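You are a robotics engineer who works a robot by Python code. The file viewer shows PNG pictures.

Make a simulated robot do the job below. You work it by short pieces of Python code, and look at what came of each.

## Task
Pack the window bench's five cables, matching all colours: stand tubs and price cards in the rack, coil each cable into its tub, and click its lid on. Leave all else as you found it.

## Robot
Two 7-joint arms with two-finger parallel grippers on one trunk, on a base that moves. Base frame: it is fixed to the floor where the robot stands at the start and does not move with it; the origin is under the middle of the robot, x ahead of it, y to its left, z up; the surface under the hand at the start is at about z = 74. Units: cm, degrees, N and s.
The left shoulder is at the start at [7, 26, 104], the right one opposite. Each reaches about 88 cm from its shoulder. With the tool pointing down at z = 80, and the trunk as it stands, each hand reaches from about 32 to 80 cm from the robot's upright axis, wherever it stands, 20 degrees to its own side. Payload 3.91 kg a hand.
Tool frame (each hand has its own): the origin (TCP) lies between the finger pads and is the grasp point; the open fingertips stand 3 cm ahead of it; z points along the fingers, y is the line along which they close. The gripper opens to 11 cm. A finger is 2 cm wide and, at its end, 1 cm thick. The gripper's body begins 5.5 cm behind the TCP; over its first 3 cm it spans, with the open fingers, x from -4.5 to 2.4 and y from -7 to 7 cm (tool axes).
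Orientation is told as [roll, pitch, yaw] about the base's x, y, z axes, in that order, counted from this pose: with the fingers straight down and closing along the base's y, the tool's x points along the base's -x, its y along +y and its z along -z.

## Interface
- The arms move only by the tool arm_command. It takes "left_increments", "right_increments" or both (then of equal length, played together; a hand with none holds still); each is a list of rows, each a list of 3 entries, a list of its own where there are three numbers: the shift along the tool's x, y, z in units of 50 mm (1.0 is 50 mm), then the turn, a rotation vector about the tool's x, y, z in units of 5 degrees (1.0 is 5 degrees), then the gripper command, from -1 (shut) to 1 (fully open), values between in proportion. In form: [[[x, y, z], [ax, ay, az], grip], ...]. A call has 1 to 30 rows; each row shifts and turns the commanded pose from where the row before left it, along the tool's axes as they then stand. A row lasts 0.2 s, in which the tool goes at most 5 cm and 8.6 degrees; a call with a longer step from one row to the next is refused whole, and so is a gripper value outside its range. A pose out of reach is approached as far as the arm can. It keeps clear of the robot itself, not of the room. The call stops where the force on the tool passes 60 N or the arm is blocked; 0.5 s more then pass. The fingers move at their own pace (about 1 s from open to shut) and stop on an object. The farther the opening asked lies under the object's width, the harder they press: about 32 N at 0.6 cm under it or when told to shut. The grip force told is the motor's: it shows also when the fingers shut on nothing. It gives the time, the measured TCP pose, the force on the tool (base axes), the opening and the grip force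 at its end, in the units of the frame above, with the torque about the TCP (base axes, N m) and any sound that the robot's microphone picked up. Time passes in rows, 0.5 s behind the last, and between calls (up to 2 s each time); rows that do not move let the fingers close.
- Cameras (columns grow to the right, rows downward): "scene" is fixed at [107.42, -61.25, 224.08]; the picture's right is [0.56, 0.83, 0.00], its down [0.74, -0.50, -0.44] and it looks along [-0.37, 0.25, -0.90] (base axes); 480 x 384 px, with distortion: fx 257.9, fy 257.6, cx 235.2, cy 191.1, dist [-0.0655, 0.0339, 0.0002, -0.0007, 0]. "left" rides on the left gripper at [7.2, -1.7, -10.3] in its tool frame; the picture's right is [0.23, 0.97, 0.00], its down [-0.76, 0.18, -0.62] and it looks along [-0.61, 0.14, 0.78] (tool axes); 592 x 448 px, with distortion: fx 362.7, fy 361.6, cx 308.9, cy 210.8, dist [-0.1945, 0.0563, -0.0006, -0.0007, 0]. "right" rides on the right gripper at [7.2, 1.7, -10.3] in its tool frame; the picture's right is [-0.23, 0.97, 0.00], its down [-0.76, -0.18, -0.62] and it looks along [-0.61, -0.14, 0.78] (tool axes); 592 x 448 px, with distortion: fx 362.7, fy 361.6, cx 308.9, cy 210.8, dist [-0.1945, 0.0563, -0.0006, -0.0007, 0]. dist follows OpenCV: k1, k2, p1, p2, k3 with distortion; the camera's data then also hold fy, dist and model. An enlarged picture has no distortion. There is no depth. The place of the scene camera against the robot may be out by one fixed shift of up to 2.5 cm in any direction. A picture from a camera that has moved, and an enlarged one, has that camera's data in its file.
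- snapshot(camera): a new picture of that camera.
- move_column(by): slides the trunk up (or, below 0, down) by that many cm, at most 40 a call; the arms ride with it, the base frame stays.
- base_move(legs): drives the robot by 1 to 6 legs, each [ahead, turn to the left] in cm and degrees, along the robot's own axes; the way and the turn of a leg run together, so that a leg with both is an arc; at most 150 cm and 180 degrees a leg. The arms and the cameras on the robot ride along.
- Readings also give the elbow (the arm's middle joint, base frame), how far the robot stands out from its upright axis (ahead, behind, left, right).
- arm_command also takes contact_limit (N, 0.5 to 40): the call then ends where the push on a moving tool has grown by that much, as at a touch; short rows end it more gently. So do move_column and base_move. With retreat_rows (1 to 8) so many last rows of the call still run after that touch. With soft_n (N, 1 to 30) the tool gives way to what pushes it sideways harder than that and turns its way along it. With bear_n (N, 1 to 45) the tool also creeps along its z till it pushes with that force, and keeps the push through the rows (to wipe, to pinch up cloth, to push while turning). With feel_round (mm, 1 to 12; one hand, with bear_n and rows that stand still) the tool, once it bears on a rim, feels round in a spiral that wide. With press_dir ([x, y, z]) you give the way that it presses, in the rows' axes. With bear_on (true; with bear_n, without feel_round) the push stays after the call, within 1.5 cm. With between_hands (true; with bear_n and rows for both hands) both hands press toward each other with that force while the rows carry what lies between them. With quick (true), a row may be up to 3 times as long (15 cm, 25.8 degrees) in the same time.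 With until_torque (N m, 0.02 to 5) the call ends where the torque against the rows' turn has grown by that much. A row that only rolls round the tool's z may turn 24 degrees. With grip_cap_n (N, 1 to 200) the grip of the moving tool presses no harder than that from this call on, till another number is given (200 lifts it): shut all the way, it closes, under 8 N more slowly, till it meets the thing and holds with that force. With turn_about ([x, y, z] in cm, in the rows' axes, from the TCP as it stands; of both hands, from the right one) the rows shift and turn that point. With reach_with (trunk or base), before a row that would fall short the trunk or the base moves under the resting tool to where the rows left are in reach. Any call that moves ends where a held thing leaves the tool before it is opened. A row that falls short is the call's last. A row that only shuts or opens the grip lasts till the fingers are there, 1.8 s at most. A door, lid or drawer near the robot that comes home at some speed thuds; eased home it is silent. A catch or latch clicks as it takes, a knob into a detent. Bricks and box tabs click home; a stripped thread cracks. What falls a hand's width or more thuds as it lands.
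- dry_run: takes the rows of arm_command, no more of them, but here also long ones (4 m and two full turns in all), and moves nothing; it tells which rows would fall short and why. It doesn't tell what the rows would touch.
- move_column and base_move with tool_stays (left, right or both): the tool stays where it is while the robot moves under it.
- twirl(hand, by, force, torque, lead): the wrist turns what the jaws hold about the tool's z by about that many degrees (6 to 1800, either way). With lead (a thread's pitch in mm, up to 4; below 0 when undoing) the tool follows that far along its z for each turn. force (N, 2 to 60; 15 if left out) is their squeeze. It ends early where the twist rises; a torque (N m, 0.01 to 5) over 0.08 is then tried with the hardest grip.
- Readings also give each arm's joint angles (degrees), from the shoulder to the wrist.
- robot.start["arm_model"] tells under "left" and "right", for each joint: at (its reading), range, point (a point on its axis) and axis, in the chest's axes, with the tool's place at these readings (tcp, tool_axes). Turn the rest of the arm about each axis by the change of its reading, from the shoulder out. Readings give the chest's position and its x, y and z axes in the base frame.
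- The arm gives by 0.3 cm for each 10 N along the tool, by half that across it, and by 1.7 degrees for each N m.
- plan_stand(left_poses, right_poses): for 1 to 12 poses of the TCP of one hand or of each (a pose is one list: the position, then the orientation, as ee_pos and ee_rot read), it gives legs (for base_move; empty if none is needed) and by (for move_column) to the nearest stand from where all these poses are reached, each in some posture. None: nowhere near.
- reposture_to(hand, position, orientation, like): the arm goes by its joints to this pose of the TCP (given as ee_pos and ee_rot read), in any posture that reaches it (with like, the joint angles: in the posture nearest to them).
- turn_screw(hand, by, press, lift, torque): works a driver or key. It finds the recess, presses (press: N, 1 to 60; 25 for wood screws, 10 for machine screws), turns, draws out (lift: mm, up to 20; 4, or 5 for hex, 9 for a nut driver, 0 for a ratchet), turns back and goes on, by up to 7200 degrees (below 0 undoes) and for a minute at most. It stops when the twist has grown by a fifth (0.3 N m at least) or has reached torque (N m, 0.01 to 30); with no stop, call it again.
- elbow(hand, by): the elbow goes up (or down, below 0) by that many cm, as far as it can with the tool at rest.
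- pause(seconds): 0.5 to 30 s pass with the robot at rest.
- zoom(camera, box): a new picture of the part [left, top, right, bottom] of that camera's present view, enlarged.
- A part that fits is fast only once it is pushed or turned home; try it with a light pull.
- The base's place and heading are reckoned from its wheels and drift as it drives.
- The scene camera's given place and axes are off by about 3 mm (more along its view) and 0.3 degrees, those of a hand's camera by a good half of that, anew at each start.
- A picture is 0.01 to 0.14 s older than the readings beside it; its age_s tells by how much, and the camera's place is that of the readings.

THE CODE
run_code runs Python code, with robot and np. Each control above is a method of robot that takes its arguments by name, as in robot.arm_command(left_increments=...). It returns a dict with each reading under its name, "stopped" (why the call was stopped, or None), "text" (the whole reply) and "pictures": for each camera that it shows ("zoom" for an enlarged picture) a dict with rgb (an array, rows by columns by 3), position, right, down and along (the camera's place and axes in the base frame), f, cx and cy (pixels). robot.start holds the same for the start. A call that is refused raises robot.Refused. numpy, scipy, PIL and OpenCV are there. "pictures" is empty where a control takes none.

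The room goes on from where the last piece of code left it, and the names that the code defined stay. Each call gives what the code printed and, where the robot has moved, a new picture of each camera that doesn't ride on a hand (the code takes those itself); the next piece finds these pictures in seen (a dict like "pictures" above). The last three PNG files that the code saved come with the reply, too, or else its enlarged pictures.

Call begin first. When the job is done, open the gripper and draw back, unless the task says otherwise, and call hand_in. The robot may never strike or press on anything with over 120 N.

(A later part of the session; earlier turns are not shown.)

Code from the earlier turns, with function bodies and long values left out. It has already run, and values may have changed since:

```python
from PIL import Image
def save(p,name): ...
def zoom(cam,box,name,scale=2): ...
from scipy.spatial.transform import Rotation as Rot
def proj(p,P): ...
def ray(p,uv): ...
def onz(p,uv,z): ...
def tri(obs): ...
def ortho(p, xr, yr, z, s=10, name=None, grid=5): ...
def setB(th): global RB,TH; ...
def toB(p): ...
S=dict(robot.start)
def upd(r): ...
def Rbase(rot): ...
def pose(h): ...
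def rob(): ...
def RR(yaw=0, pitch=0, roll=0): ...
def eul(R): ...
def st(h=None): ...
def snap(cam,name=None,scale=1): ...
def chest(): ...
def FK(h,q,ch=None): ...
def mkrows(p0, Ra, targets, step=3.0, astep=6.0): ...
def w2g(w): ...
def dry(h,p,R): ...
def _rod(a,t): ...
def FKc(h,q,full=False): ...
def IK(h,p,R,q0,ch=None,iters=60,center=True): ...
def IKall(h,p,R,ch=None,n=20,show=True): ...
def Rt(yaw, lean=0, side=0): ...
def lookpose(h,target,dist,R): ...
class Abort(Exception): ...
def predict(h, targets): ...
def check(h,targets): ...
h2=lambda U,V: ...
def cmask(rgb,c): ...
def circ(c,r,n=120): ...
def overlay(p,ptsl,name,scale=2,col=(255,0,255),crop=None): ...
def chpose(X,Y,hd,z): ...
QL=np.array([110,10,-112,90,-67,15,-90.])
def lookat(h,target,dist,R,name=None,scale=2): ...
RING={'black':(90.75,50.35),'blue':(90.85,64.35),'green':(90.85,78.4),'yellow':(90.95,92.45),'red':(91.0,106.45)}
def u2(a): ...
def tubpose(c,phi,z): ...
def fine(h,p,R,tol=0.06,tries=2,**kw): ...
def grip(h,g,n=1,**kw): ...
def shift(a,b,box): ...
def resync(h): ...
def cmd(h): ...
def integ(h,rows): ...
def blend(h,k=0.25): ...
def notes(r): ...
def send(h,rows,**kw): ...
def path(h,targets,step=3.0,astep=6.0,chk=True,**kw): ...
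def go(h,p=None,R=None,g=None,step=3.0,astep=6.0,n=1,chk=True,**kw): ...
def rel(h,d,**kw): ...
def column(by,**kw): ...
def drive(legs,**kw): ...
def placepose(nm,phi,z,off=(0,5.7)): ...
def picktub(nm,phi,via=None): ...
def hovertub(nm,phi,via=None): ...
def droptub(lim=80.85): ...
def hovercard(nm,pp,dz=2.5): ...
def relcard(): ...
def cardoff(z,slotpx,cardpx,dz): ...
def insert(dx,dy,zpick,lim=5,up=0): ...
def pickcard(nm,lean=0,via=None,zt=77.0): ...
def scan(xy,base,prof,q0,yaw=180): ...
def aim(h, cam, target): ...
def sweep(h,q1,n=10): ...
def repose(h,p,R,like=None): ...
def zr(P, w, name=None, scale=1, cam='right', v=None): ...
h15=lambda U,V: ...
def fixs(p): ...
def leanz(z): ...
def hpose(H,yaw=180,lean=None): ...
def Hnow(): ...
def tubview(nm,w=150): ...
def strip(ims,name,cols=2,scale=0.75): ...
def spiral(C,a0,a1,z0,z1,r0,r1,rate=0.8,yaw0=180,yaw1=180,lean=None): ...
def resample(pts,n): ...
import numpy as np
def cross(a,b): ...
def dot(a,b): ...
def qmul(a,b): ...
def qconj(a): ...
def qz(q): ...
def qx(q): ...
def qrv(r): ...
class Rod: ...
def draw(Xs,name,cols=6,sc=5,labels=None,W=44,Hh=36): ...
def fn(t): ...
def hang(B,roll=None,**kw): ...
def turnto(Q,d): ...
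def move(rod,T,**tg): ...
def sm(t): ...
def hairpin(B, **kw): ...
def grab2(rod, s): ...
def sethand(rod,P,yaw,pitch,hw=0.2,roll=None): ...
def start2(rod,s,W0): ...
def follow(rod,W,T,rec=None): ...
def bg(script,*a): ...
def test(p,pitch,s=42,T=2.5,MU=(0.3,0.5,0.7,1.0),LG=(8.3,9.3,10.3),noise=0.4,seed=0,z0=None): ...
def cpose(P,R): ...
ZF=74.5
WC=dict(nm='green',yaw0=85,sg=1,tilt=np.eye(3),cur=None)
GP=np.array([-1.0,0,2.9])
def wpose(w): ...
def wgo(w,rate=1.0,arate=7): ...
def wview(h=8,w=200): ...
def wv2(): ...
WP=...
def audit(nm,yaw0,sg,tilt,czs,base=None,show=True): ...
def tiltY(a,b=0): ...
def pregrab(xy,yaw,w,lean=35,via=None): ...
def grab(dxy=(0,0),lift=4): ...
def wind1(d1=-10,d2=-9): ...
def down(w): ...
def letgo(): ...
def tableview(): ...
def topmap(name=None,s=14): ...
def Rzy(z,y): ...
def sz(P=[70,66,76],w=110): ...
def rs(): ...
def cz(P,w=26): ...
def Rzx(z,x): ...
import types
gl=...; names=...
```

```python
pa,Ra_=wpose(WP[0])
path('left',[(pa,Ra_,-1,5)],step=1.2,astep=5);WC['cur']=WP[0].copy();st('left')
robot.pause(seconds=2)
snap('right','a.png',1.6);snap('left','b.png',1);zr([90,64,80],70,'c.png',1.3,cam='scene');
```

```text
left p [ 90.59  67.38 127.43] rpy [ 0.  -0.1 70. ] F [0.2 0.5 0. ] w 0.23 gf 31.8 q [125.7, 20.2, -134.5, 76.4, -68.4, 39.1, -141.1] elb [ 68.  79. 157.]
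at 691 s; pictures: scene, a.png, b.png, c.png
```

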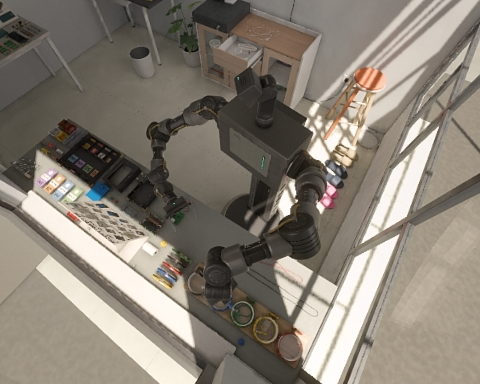

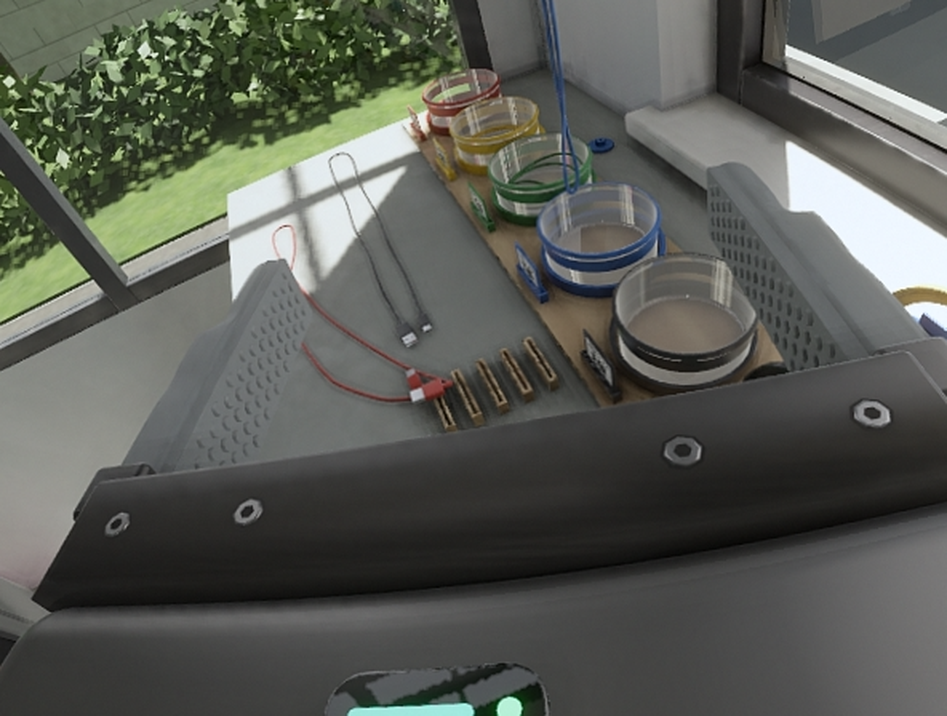

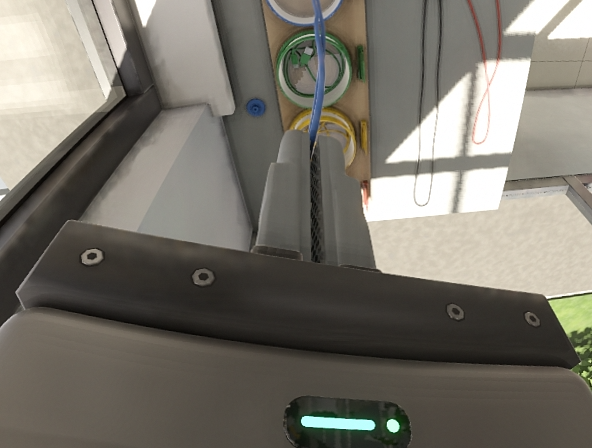

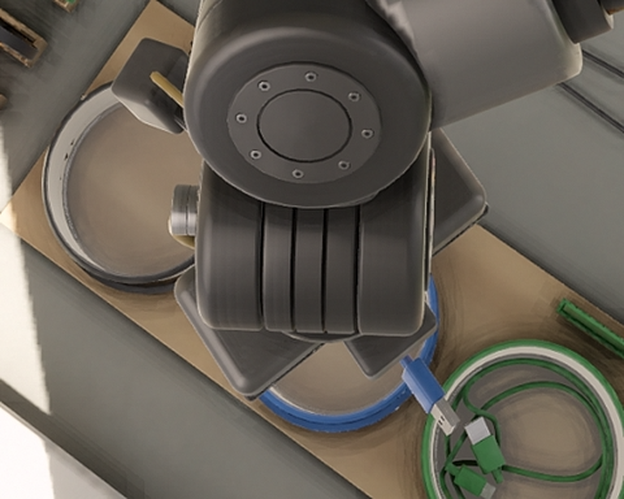

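```python
ims=[]
wgo(WP[1]);ims.append(wview())
wgo(WP[2]);ims.append(wview())
column(-10,tool_stays='both')
wgo(WP[3]);ims.append(wview())
strip(ims,'a.png',3,0.9);st('left');snap('left','b.png',1);
```

```text
left p [ 94.07  67.47 100.52] rpy [ 0.2  0.  73. ] F [-0.2 -0.6  0.4] w 0.23 gf 32.4 q [104.1, 20.1, -128.9, 65.4, -63.8, 25.9, -141.9] elb [ 73.  78. 134.]
at 702 s; pictures: scene, a.png, b.png
```

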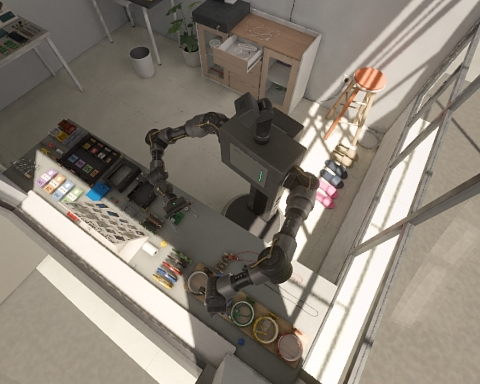

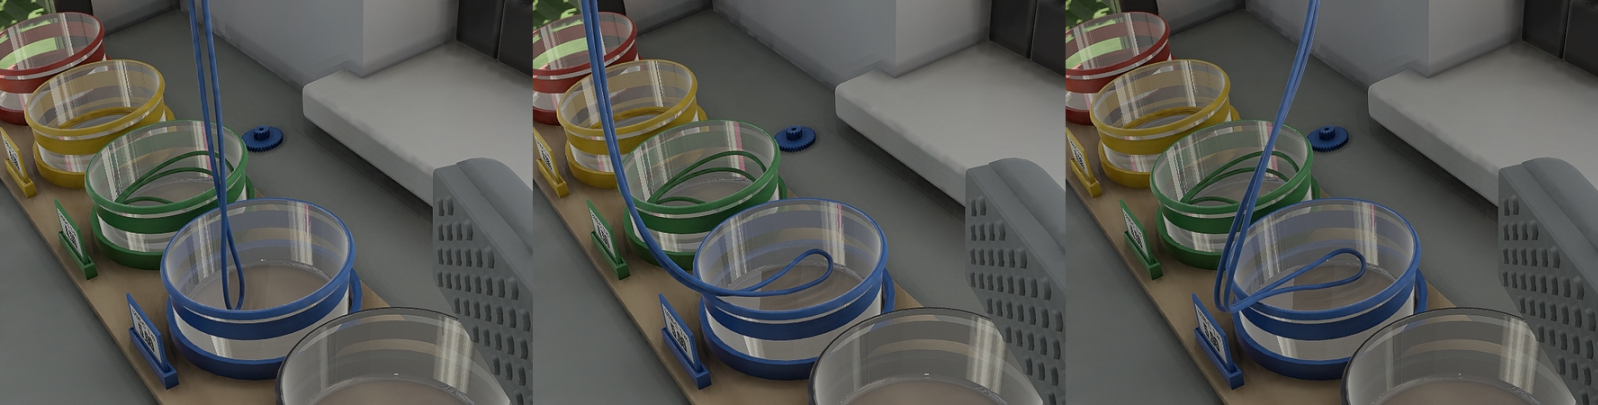

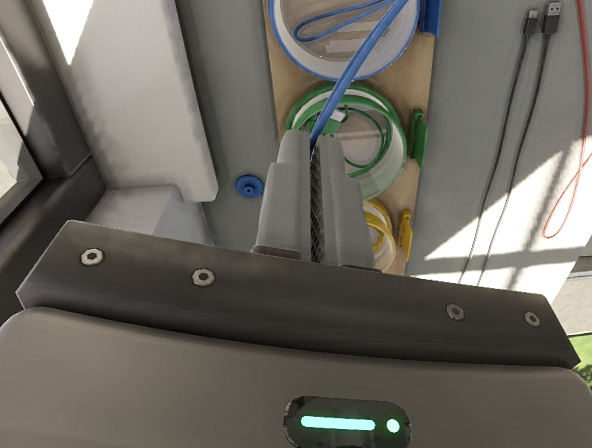

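```python
ims=[]
wgo([2.5,1,34,3]);ims.append(wview())
column(10,tool_stays='both')
wgo([4,-1.5,44,0]);ims.append(wview())
wgo([4,-2,47,0]);robot.pause(seconds=1.5);ims.append(wview())
strip(ims,'a.png',3,0.9);st('left');snap('left','b.png',1);
```

```text
left p [ 93.54  66.5  124.58] rpy [ 0.2  0.1 70. ] F [-0.6  0.8 -0.7] w 0.23 gf 32.0 q [117.5, 17.0, -129.9, 63.2, -74.3, 37.4, -149.6] elb [ 71.  77. 153.]
at 714 s; pictures: scene, a.png, b.png
```

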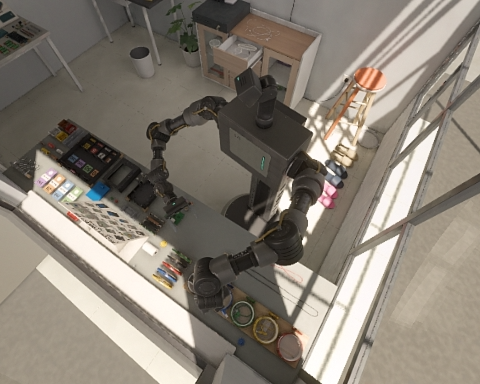

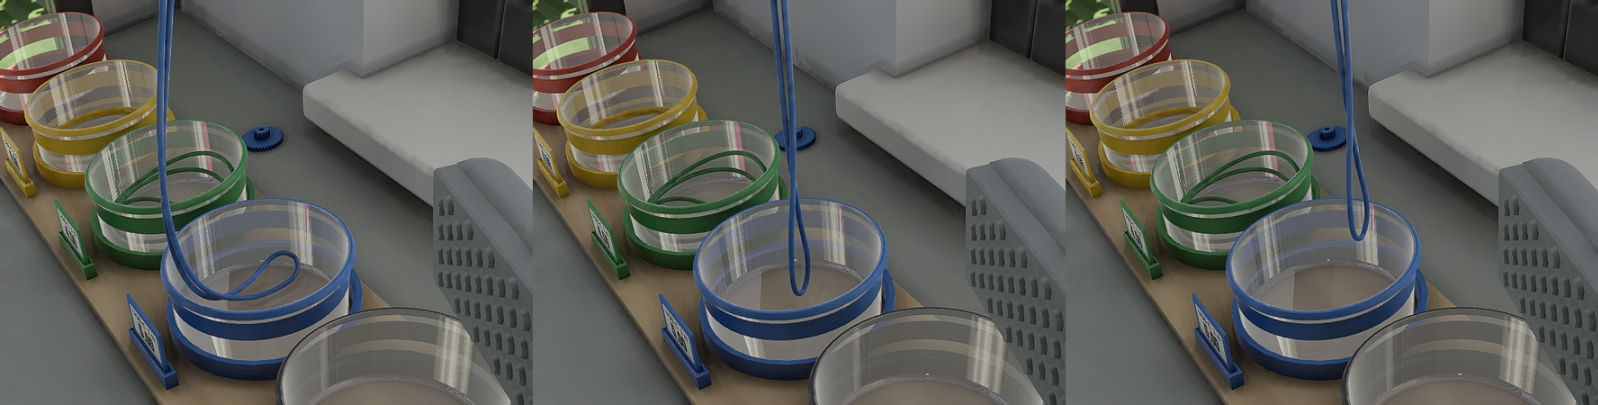

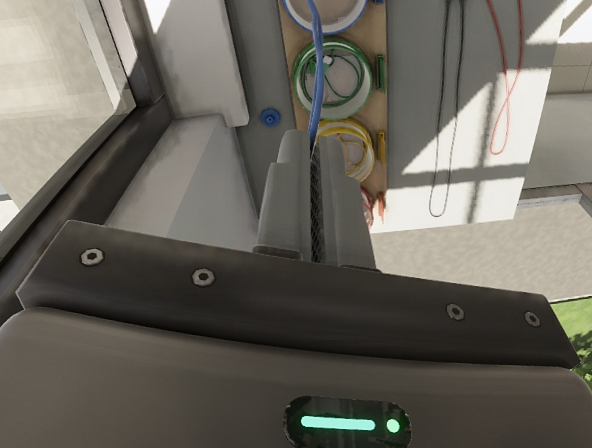

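```python
ims=[]
wgo([4.5,-1.5,42,0]);ims.append(wview())
wgo([3.5,1.0,37,1]);ims.append(wview())
wgo([2.5,2.0,33,3]);ims.append(wview())
strip(ims,'a.png',3,0.9);st('left');zoom('left',[200,0,470,200],'b.png',1.3);
```

```text
left p [ 89.37  66.3  110.42] rpy [ 0.   0.  72.8] F [0.9 0.5 0.7] w 0.23 gf 32.7 q [105.3, 25.2, -124.1, 80.9, -64.9, 17.8, -133.2] elb [ 73.  82. 145.]
at 719 s; pictures: scene, a.png, b.png
```

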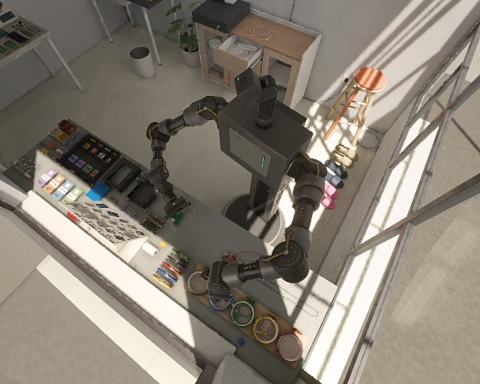

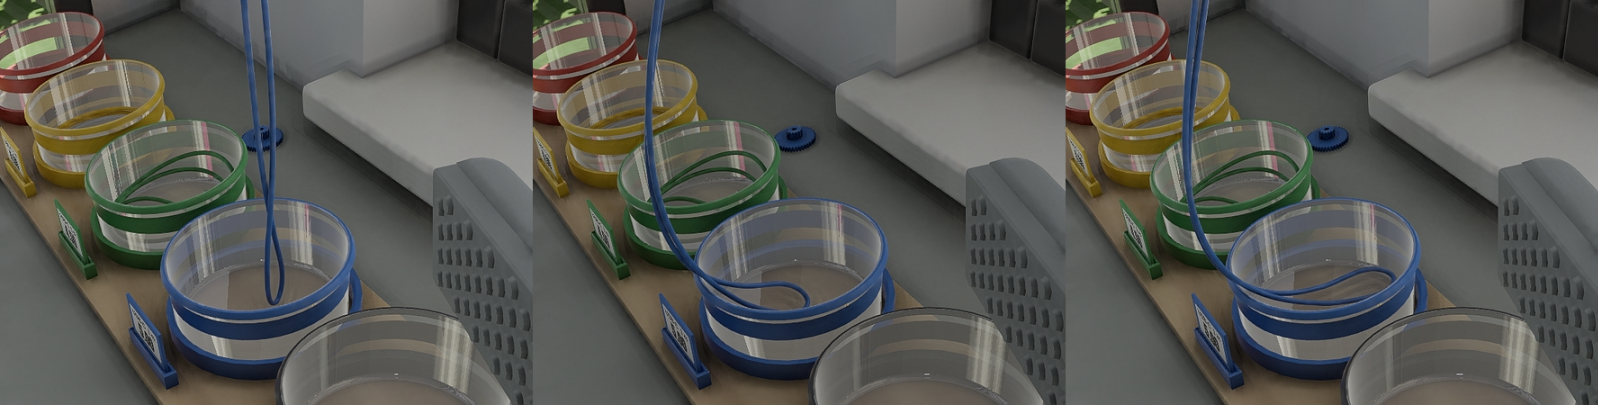

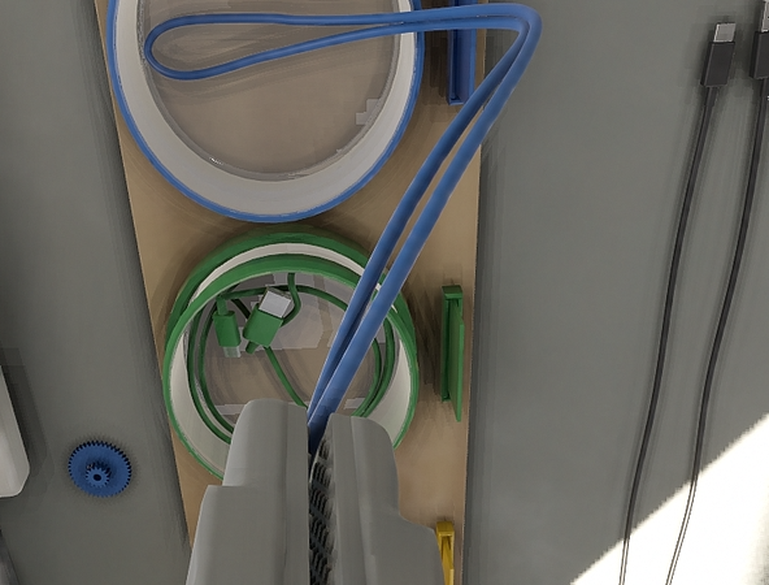

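```python
import os,glob
print(os.getcwd());fs=sorted(glob.glob('*'),key=os.path.getmtime);print(len(fs),fs[-60:])
```

```text
/workdir/runs/start0
17 ['now.json', 'printed.txt', 'rod.py', '__pycache__', 'A.log', 'A.pkl', 'B.log', 'B.pkl', 'opt.py', 'C.log', 'C.pkl', 'D.log', 'D.pkl', 'c.png', 'a.png', 'b.png', 'pics']
at 719 s; pictures: none, as the robot has not moved
```

```python
fs=sorted(os.listdir('pics'),key=lambda s:int(s.split('_')[0]) if s.split('_')[0].isdigit() else 0)
zs=[f for f in fs if f.endswith('zoom.png') and 560<int(f.split('_')[0])<735];print(zs)
from PIL import ImageDraw
ims=[]
for f in zs[-36:]:
    im=Image.open('pics/'+f).convert('RGB').resize((296,224));ImageDraw.Draw(im).text((3,3),f,fill=(255,255,0));ims.append(np.array(im))
strip(ims,'a.png',6,1)
```

```text
['562_zoom.png', '563_zoom.png', '567_zoom.png', '568_zoom.png', '575_zoom.png', '576_zoom.png', '580_zoom.png', '581_zoom.png', '585_zoom.png', '586_zoom.png', '589_zoom.png', '590_zoom.png', '594_zoom.png', '595_zoom.png', '601_zoom.png', '602_zoom.png', '608_zoom.png', '610_zoom.png', '632_zoom.png', '641_zoom.png', '646_zoom.png', '650_zoom.png', '655_zoom.png', '660_zoom.png', '664_zoom.png', '668_zoom.png', '669_zoom.png', '676_zoom.png', '677_zoom.png', '681_zoom.png', '682_zoom.png', '688_zoom.png', '689_zoom.png', '696_zoom.png', '697_zoom.png', '716_zoom.png', '720_zoom.png', '724_zoom.png', '726_zoom.png', '731_zoom.png']
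at 719 s; pictures: a.png
```

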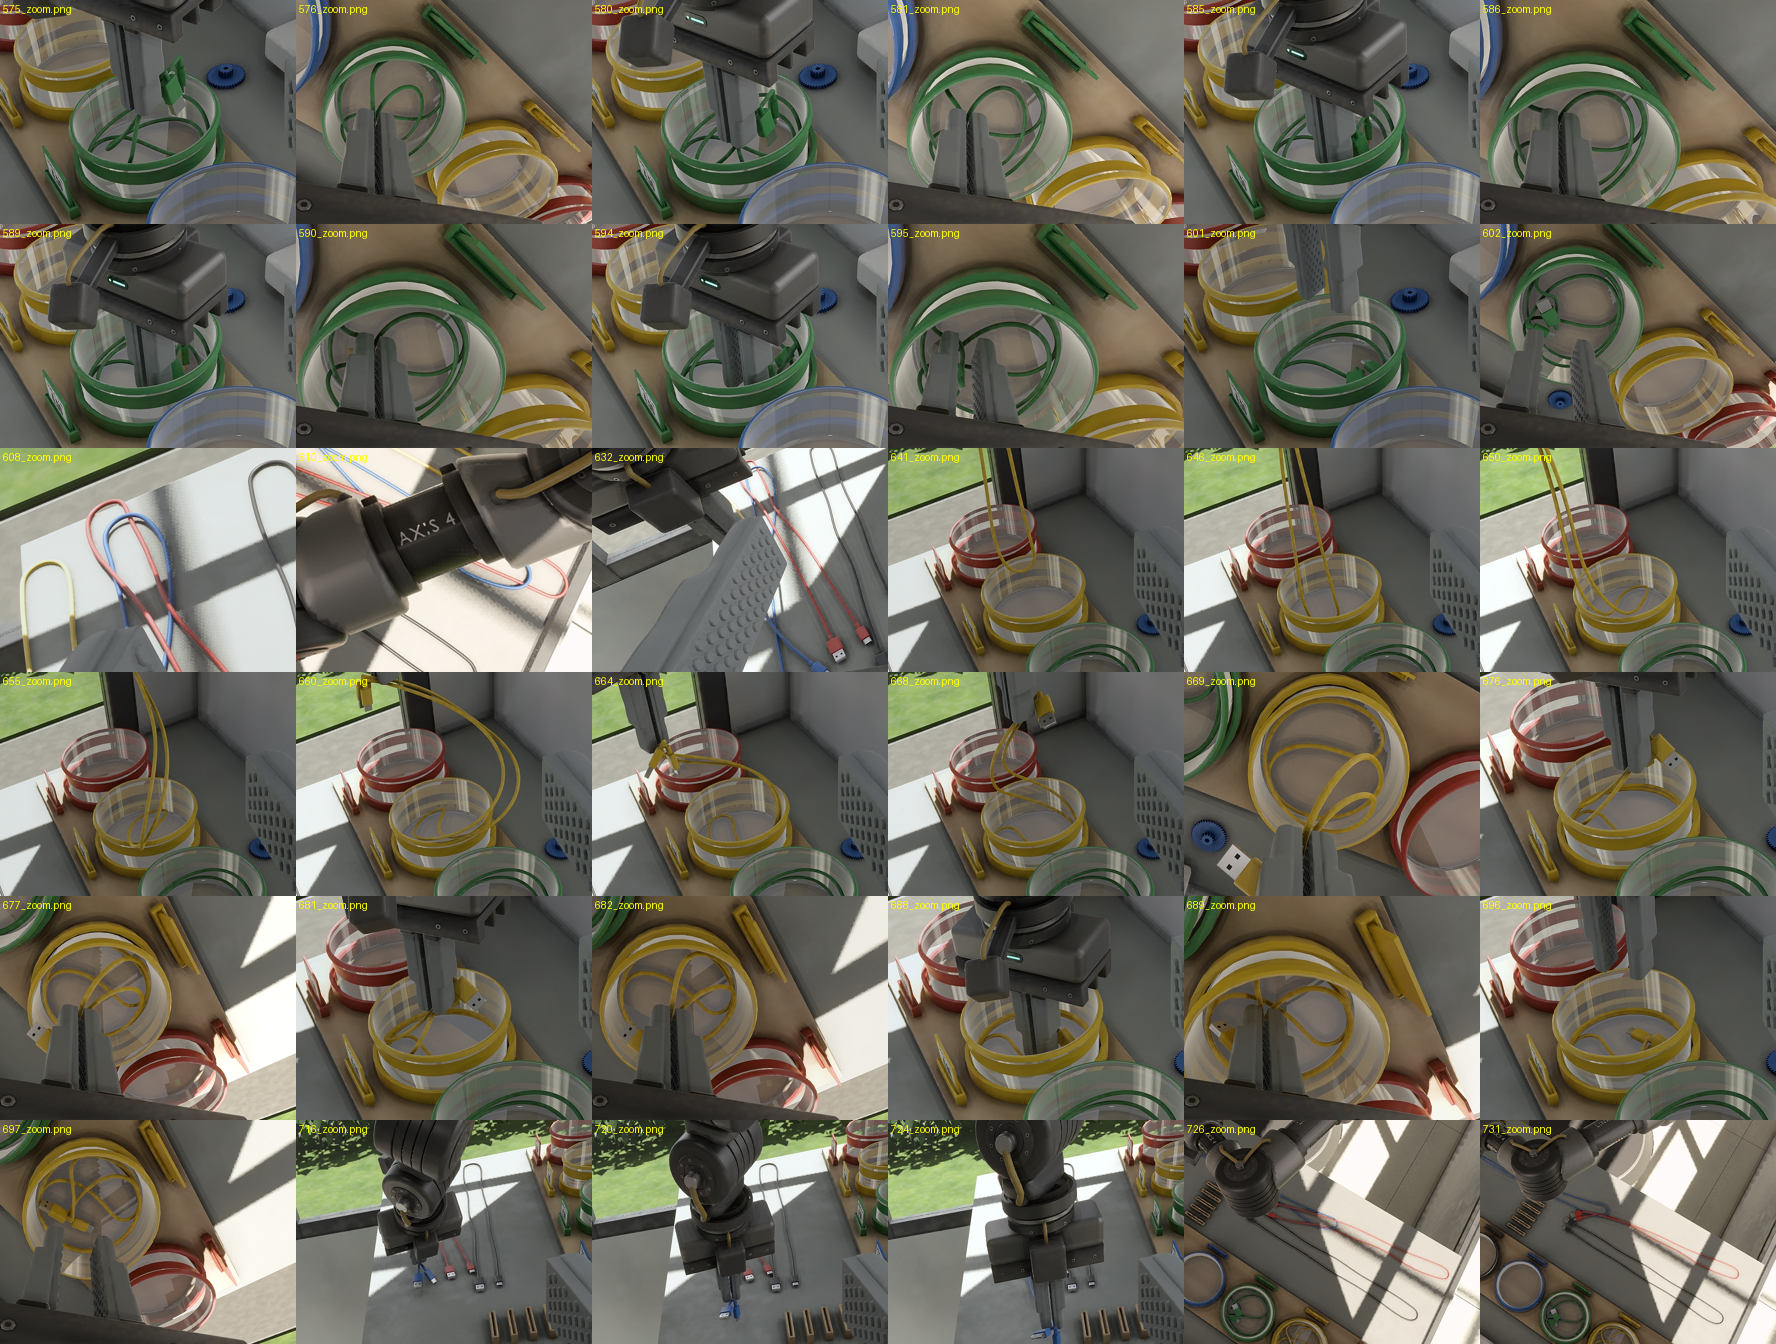

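```python
def wv3():
    c_=np.r_[RING[WC['nm']],ZF+8];a_=zr(c_,200)['rgb'];b_=robot.zoom(camera='left',box=[170,0,470,227])['pictures']['zoom']['rgb']
    return np.vstack([a_,b_])
ims=[]
wgo([5,-5,33,3],rate=.8);ims.append(wv3())
column(-10,tool_stays='both')
wgo([5.5,-5.5,28,3],rate=.8);ims.append(wv3())
strip(ims,'a.png',2,0.9);st('left')
```

```text
left p [ 97.34  67.16 105.21] rpy [ 0.1  0.1 73.2] F [ 0.1 -1.   0.1] w 0.23 gf 32.2 q [105.6, 13.5, -133.6, 50.3, -67.3, 36.7, -150.0] elb [ 74.  74. 136.]
at 726 s; pictures: scene, a.png
```

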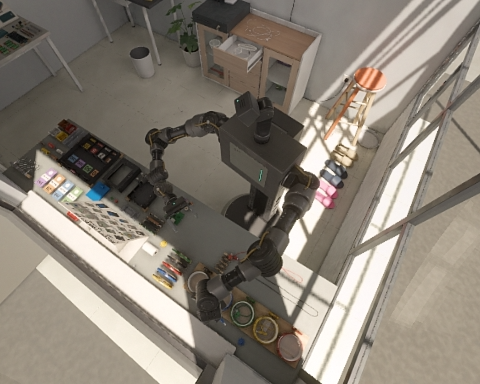

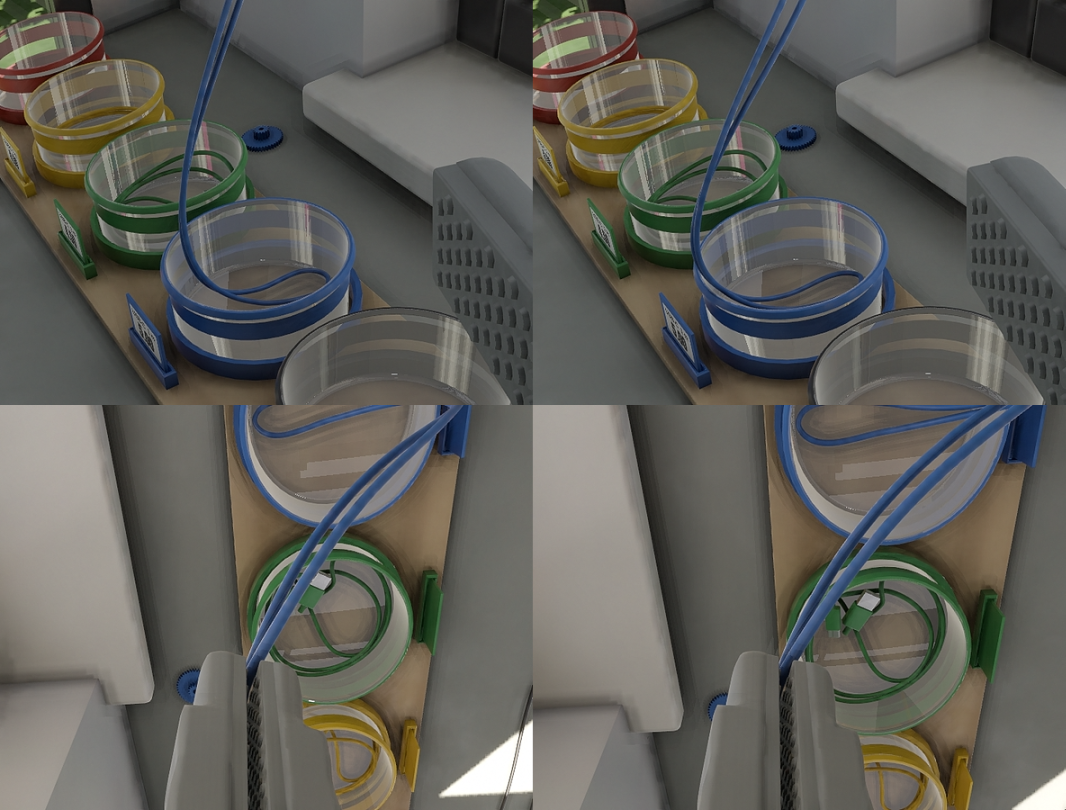

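```python
def wabs(dx,dy,h,dyaw,**kw):
    yaw=WC['yaw0']+WC['sg']*dyaw;a_=u2(yaw);n_=u2(yaw+90)*WC['sg'];D=np.array([dx,dy])
    wgo([D@a_,D@n_,h,dyaw],**kw)
ims=[]
wabs(7,4,29,35,rate=.8,arate=4);ims.append(wv3())
wabs(6,5,27,70,rate=.8,arate=4);ims.append(wv3())
strip(ims,'a.png',2,0.9);st('left')
```

```text
left p [ 97.66  68.66 104.45] rpy [ 0.0e+00 -1.0e-01  1.4e+02] F [ 0.4  1.  -0.2] w 0.24 gf 32.2 q [101.4, 14.7, -124.8, 43.1, -75.8, 30.6, -92.8] elb [ 74.  75. 133.]
at 731 s; pictures: scene, a.png
```

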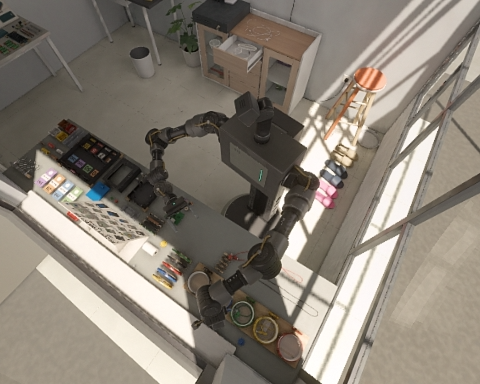

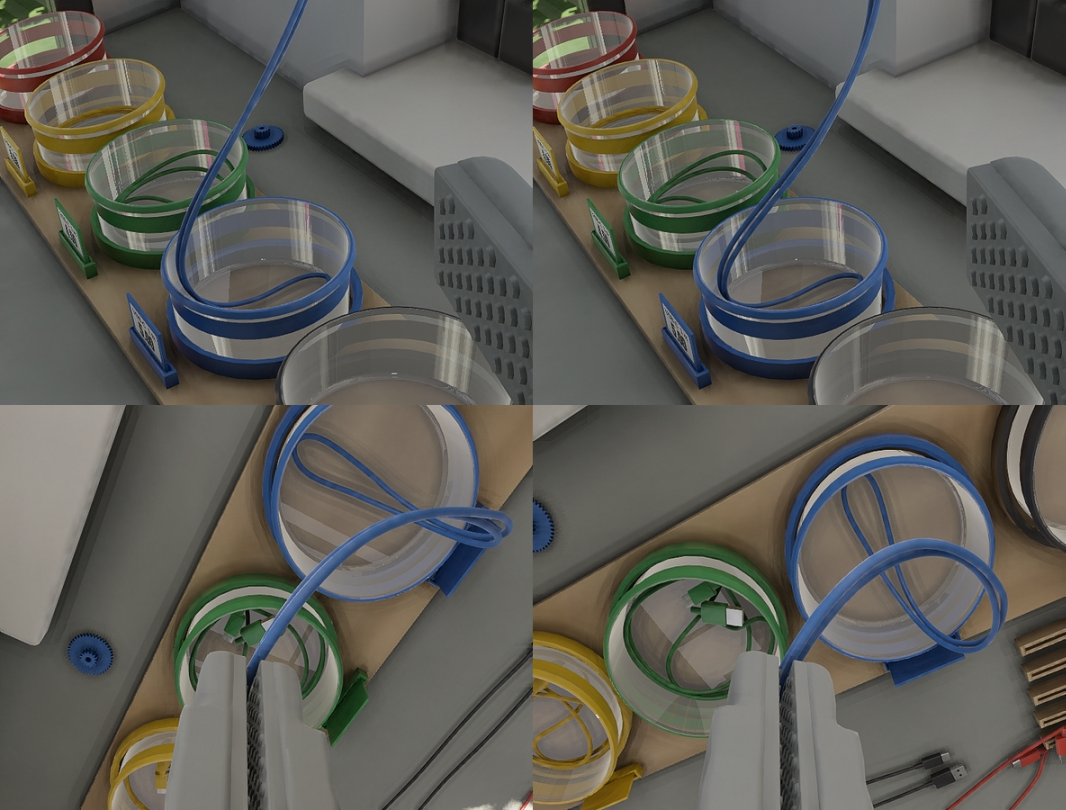

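```python
ims=[]
wabs(6,6,25,105,rate=.8,arate=4);ims.append(wv3())
column(-7,tool_stays='both')
wabs(4.5,6.5,23,140,rate=.8,arate=4);ims.append(wv3())
strip(ims,'a.png',2,0.9);st('left')
```

```text
left p [ 96.28  71.36 100.47] rpy [ 0.000e+00  1.000e-01 -1.499e+02] F [ 0.  -0.2 -0.1] w 0.24 gf 32.0 q [107.4, 20.7, -125.5, 53.9, -75.6, 30.0, -19.4] elb [ 73.  79. 129.]
at 737 s; pictures: scene, a.png
```

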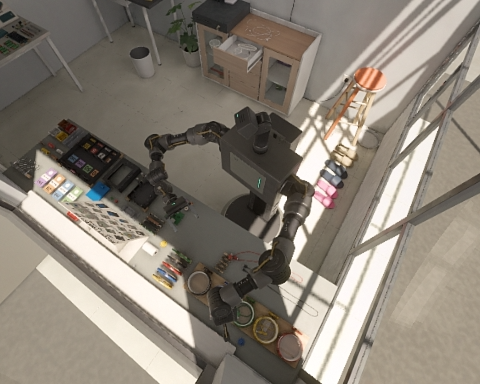

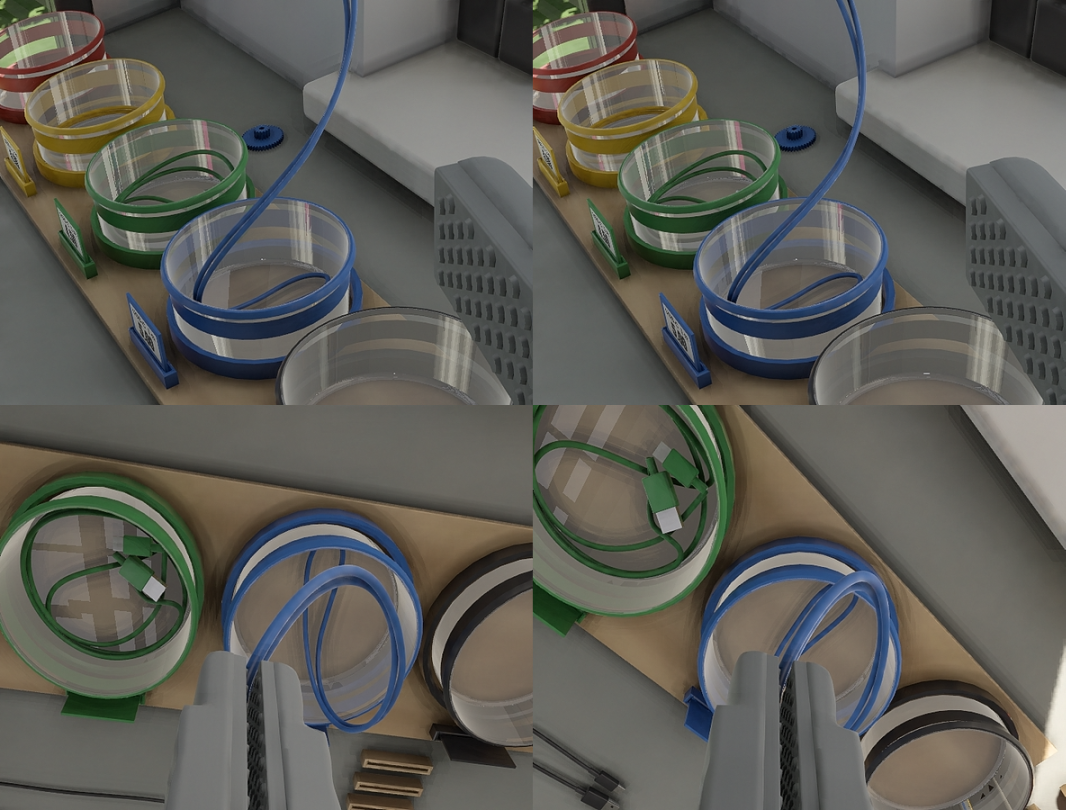

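```python
ims=[]
wabs(1,7.5,20,175,rate=.8,arate=4);ims.append(wv3())
wabs(-3.5,5.5,18,215,rate=.8,arate=4);ims.append(wv3())
strip(ims,'a.png',2,0.9);st('left')
```

```text
left p [86.97 70.76 95.43] rpy [  0.3   0.3 -75. ] F [ 0.5 -0.7 -0.4] w 0.24 gf 32.0 q [106.4, 34.1, -118.1, 89.1, -71.7, 13.5, 77.2] elb [ 71.  87. 128.]
at 742 s; pictures: scene, a.png
```

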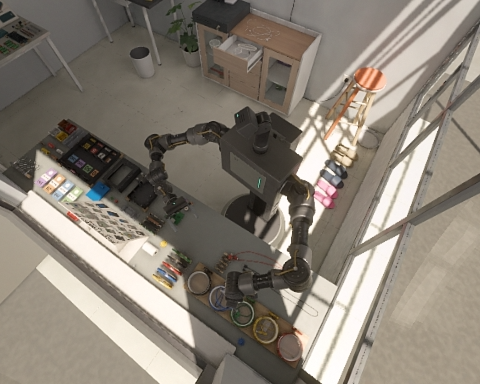

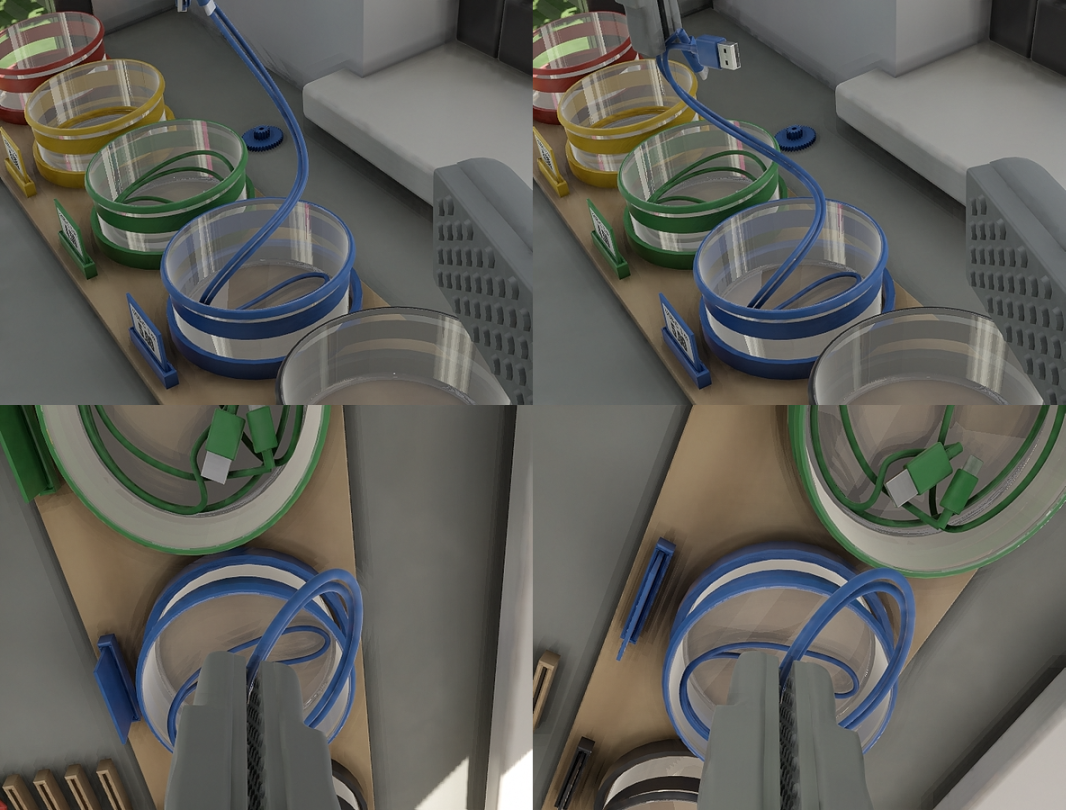

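```python
ims=[]
wabs(-6,1.5,16,250,rate=.7,arate=4);ims.append(wv3())
wabs(-4,-2,14.5,285,rate=.7,arate=4);ims.append(wv3())
strip(ims,'a.png',2,0.9);st('left')
```

```text
left p [85.93 62.52 91.75] rpy [-0.2  0.  -4.8] F [ 0.8  0.2 -0.7] w 0.24 gf 32.6 q [98.1, 25.7, -111.0, 87.0, -72.8, 8.3, 154.8] elb [ 73.  82. 125.]
at 747 s; pictures: scene, a.png
```

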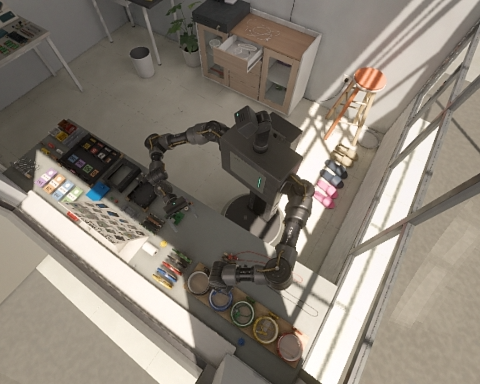

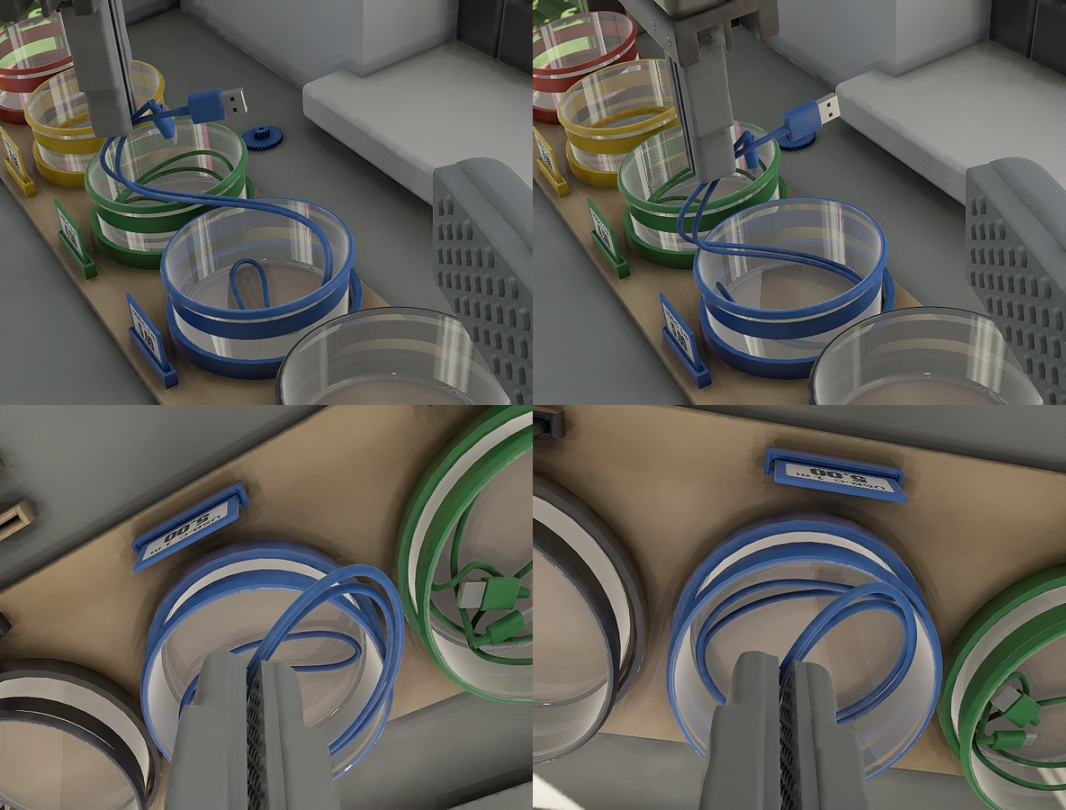

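```python
ims=[]
wgo([-2.6,-2.5,10.5,295],rate=.6,arate=4);ims.append(wv2())
wgo([-2.4,-2.0,7.5,295],rate=.5,arate=4);ims.append(wv2())
strip(ims,'a.png',1,0.9);st('left')
```

```text
left p [87.59 62.19 85.  ] rpy [0.1 0.1 5.1] F [ 0.8 -0.3 -0.5] w 0.24 gf 32.3 q [89.9, 22.5, -111.6, 76.2, -69.0, 5.0, 158.2] elb [ 74.  79. 120.]
at 751 s; pictures: scene, a.png
```

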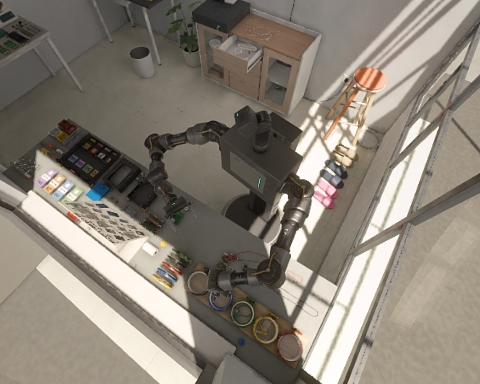

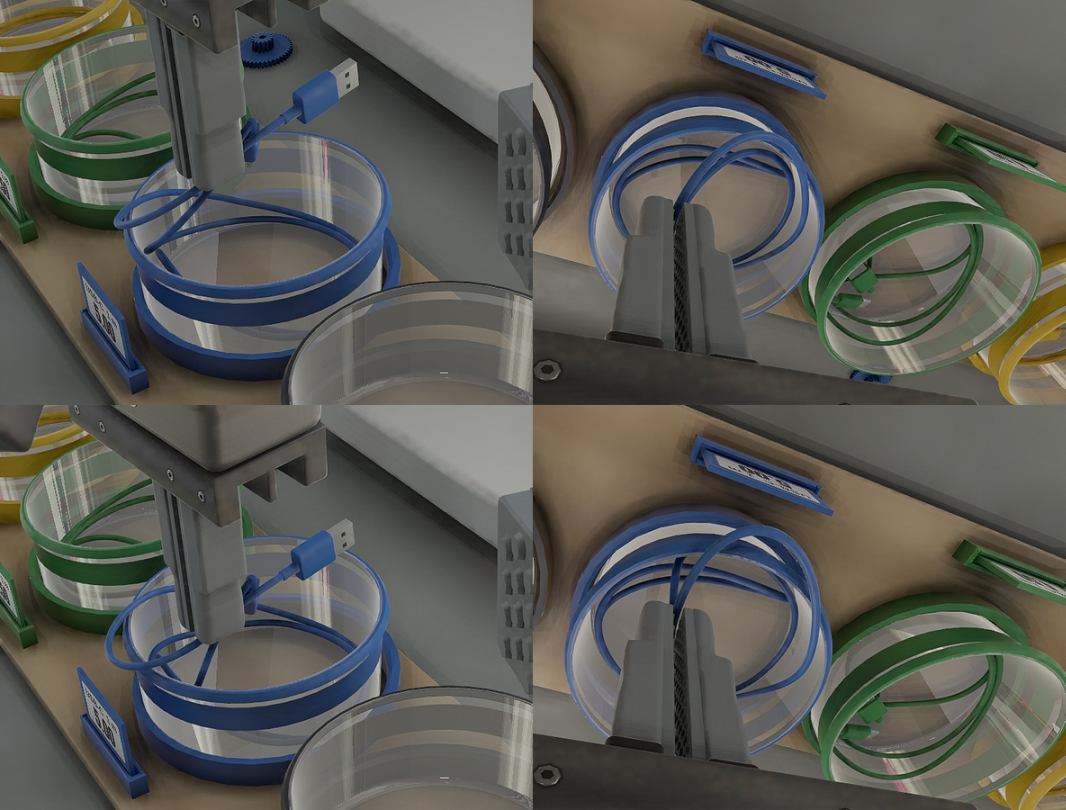

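```python
ims=[]
wgo([0.3,-2.7,9.5,297],rate=.5,arate=4);ims.append(wv2())
wgo([0.3,-2.5,6,297],rate=.5,arate=4);ims.append(wv2())
strip(ims,'a.png',1,0.9);st('left')
```

```text
left p [90.44 61.87 83.35] rpy [-0.2 -0.4  7.2] F [ 1.2 -0.  -0.7] w 0.24 gf 32.6 q [89.1, 18.5, -115.5, 66.1, -65.5, 9.1, 155.4] elb [ 74.  77. 119.]
at 755 s; pictures: scene, a.png
```

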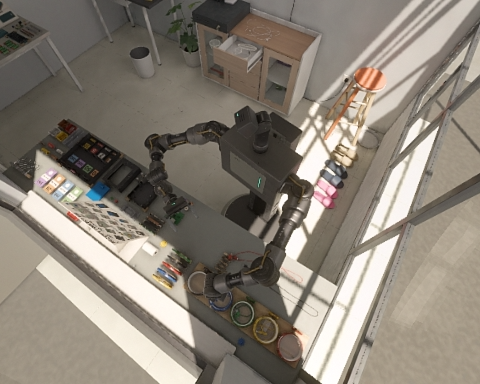

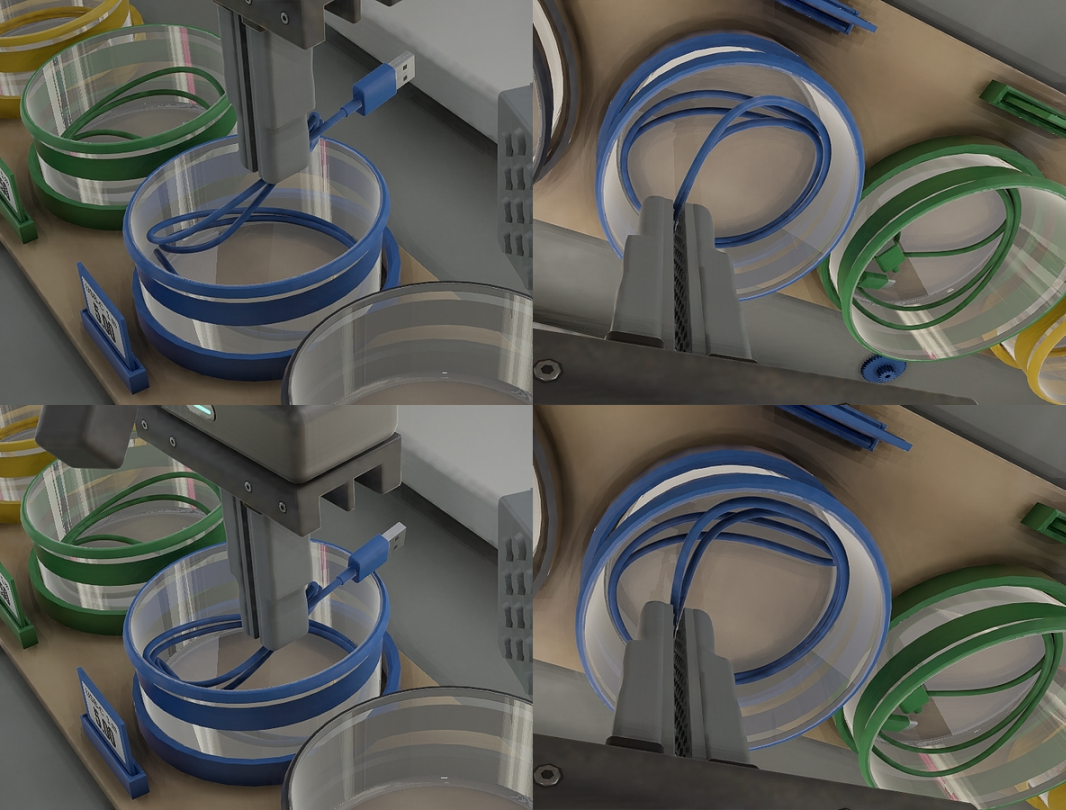

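```python
ims=[]
down([-0.8,-2.0,3.4,297]);ims.append(wv2())
down([-1.5,-1.5,2.0,297]);ims.append(wv2())
strip(ims,'a.png',1,0.9)
```

```text
left p [89.33 62.23 80.87] rpy [-0.2 -0.4  7.2] F [-0.4 -0.2  0.3] w 0.24 gf 32.1 q [86.4, 19.4, -115.3, 67.4, -63.8, 6.5, 155.8] elb [ 74.  78. 117.]
left p [88.65 62.55 79.49] rpy [0.1 0.3 7.1] F [1.2 0.6 0.5] w 0.24 gf 31.7 q [85.0, 19.8, -115.3, 67.8, -63.3, 5.6, 155.9] elb [ 74.  78. 116.]
at 759 s; pictures: scene, a.png
```

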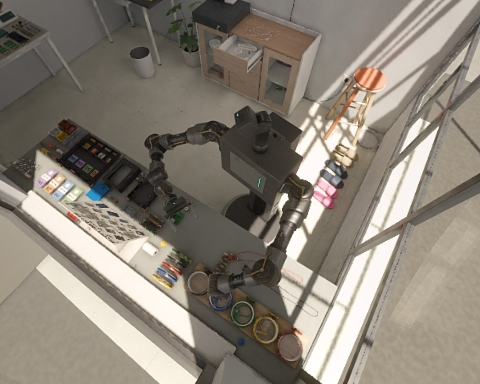

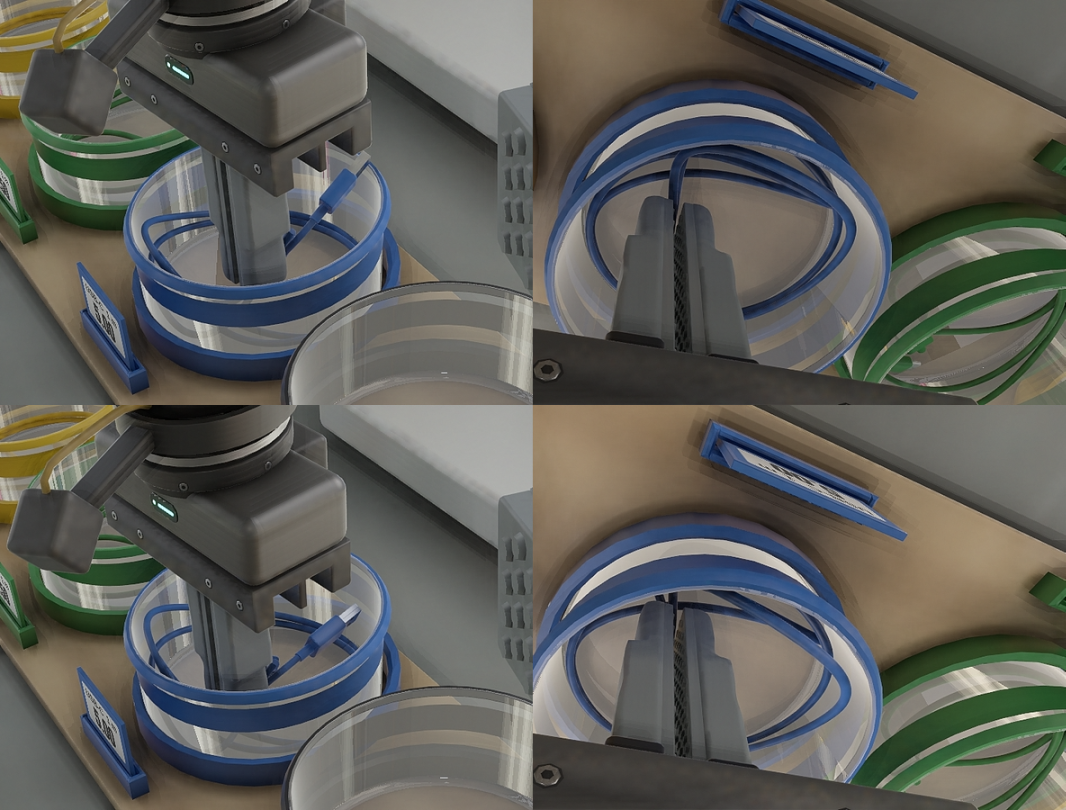

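```python
pa,Ra_=cmd('left');G_=pa+Ra_@GP;Rl=Ra_@Rot.from_euler('y',24,degrees=True).as_matrix()
go('left',G_-Rl@GP+[0,0,0.0],Rl,step=0.5,astep=3,contact_limit=3);st('left')
ims=[wv2()]
grip('left',w2g(1.1),n=3);ims.append(wv2());strip(ims,'a.png',1,0.9)
```

```text
Traceback (most recent call last):
  File "code132", line 2, in <module>
    go('left',G_-Rl@GP+[0,0,0.0],Rl,step=0.5,astep=3,contact_limit=3);st('left')
    ~~^^^^^^^^^^^^^^^^^^^^^^^^^^^^^^^^^^^^^^^^^^^^^^^^^^^^^^^^^^^^^^^
  File "code25", line 42, in go
    return path(h,[(p,R,g,n)],step,astep,chk and np.linalg.norm(p-p0)+np.linalg.norm(R-Ra)*30>4,**kw)
  File "code25", line 36, in path
    if chk: check(h,targets)
            ~~~~~^^^^^^^^^^^
  File "code11", line 20, in check
    if 'every row is in reach' not in t: raise Abort(t)
                                         ^^^^^^^^^^^^^^
Abort: left hand would fall short: row 3 (row 3: joint 3 at its end (1 is at the shoulder); short by 0.2 cm and 4.0 degrees; another posture of the arm reaches the last pose; with reach_with the robot looks for a place from which the rows are in reach)
at 759 s; pictures: scene
```

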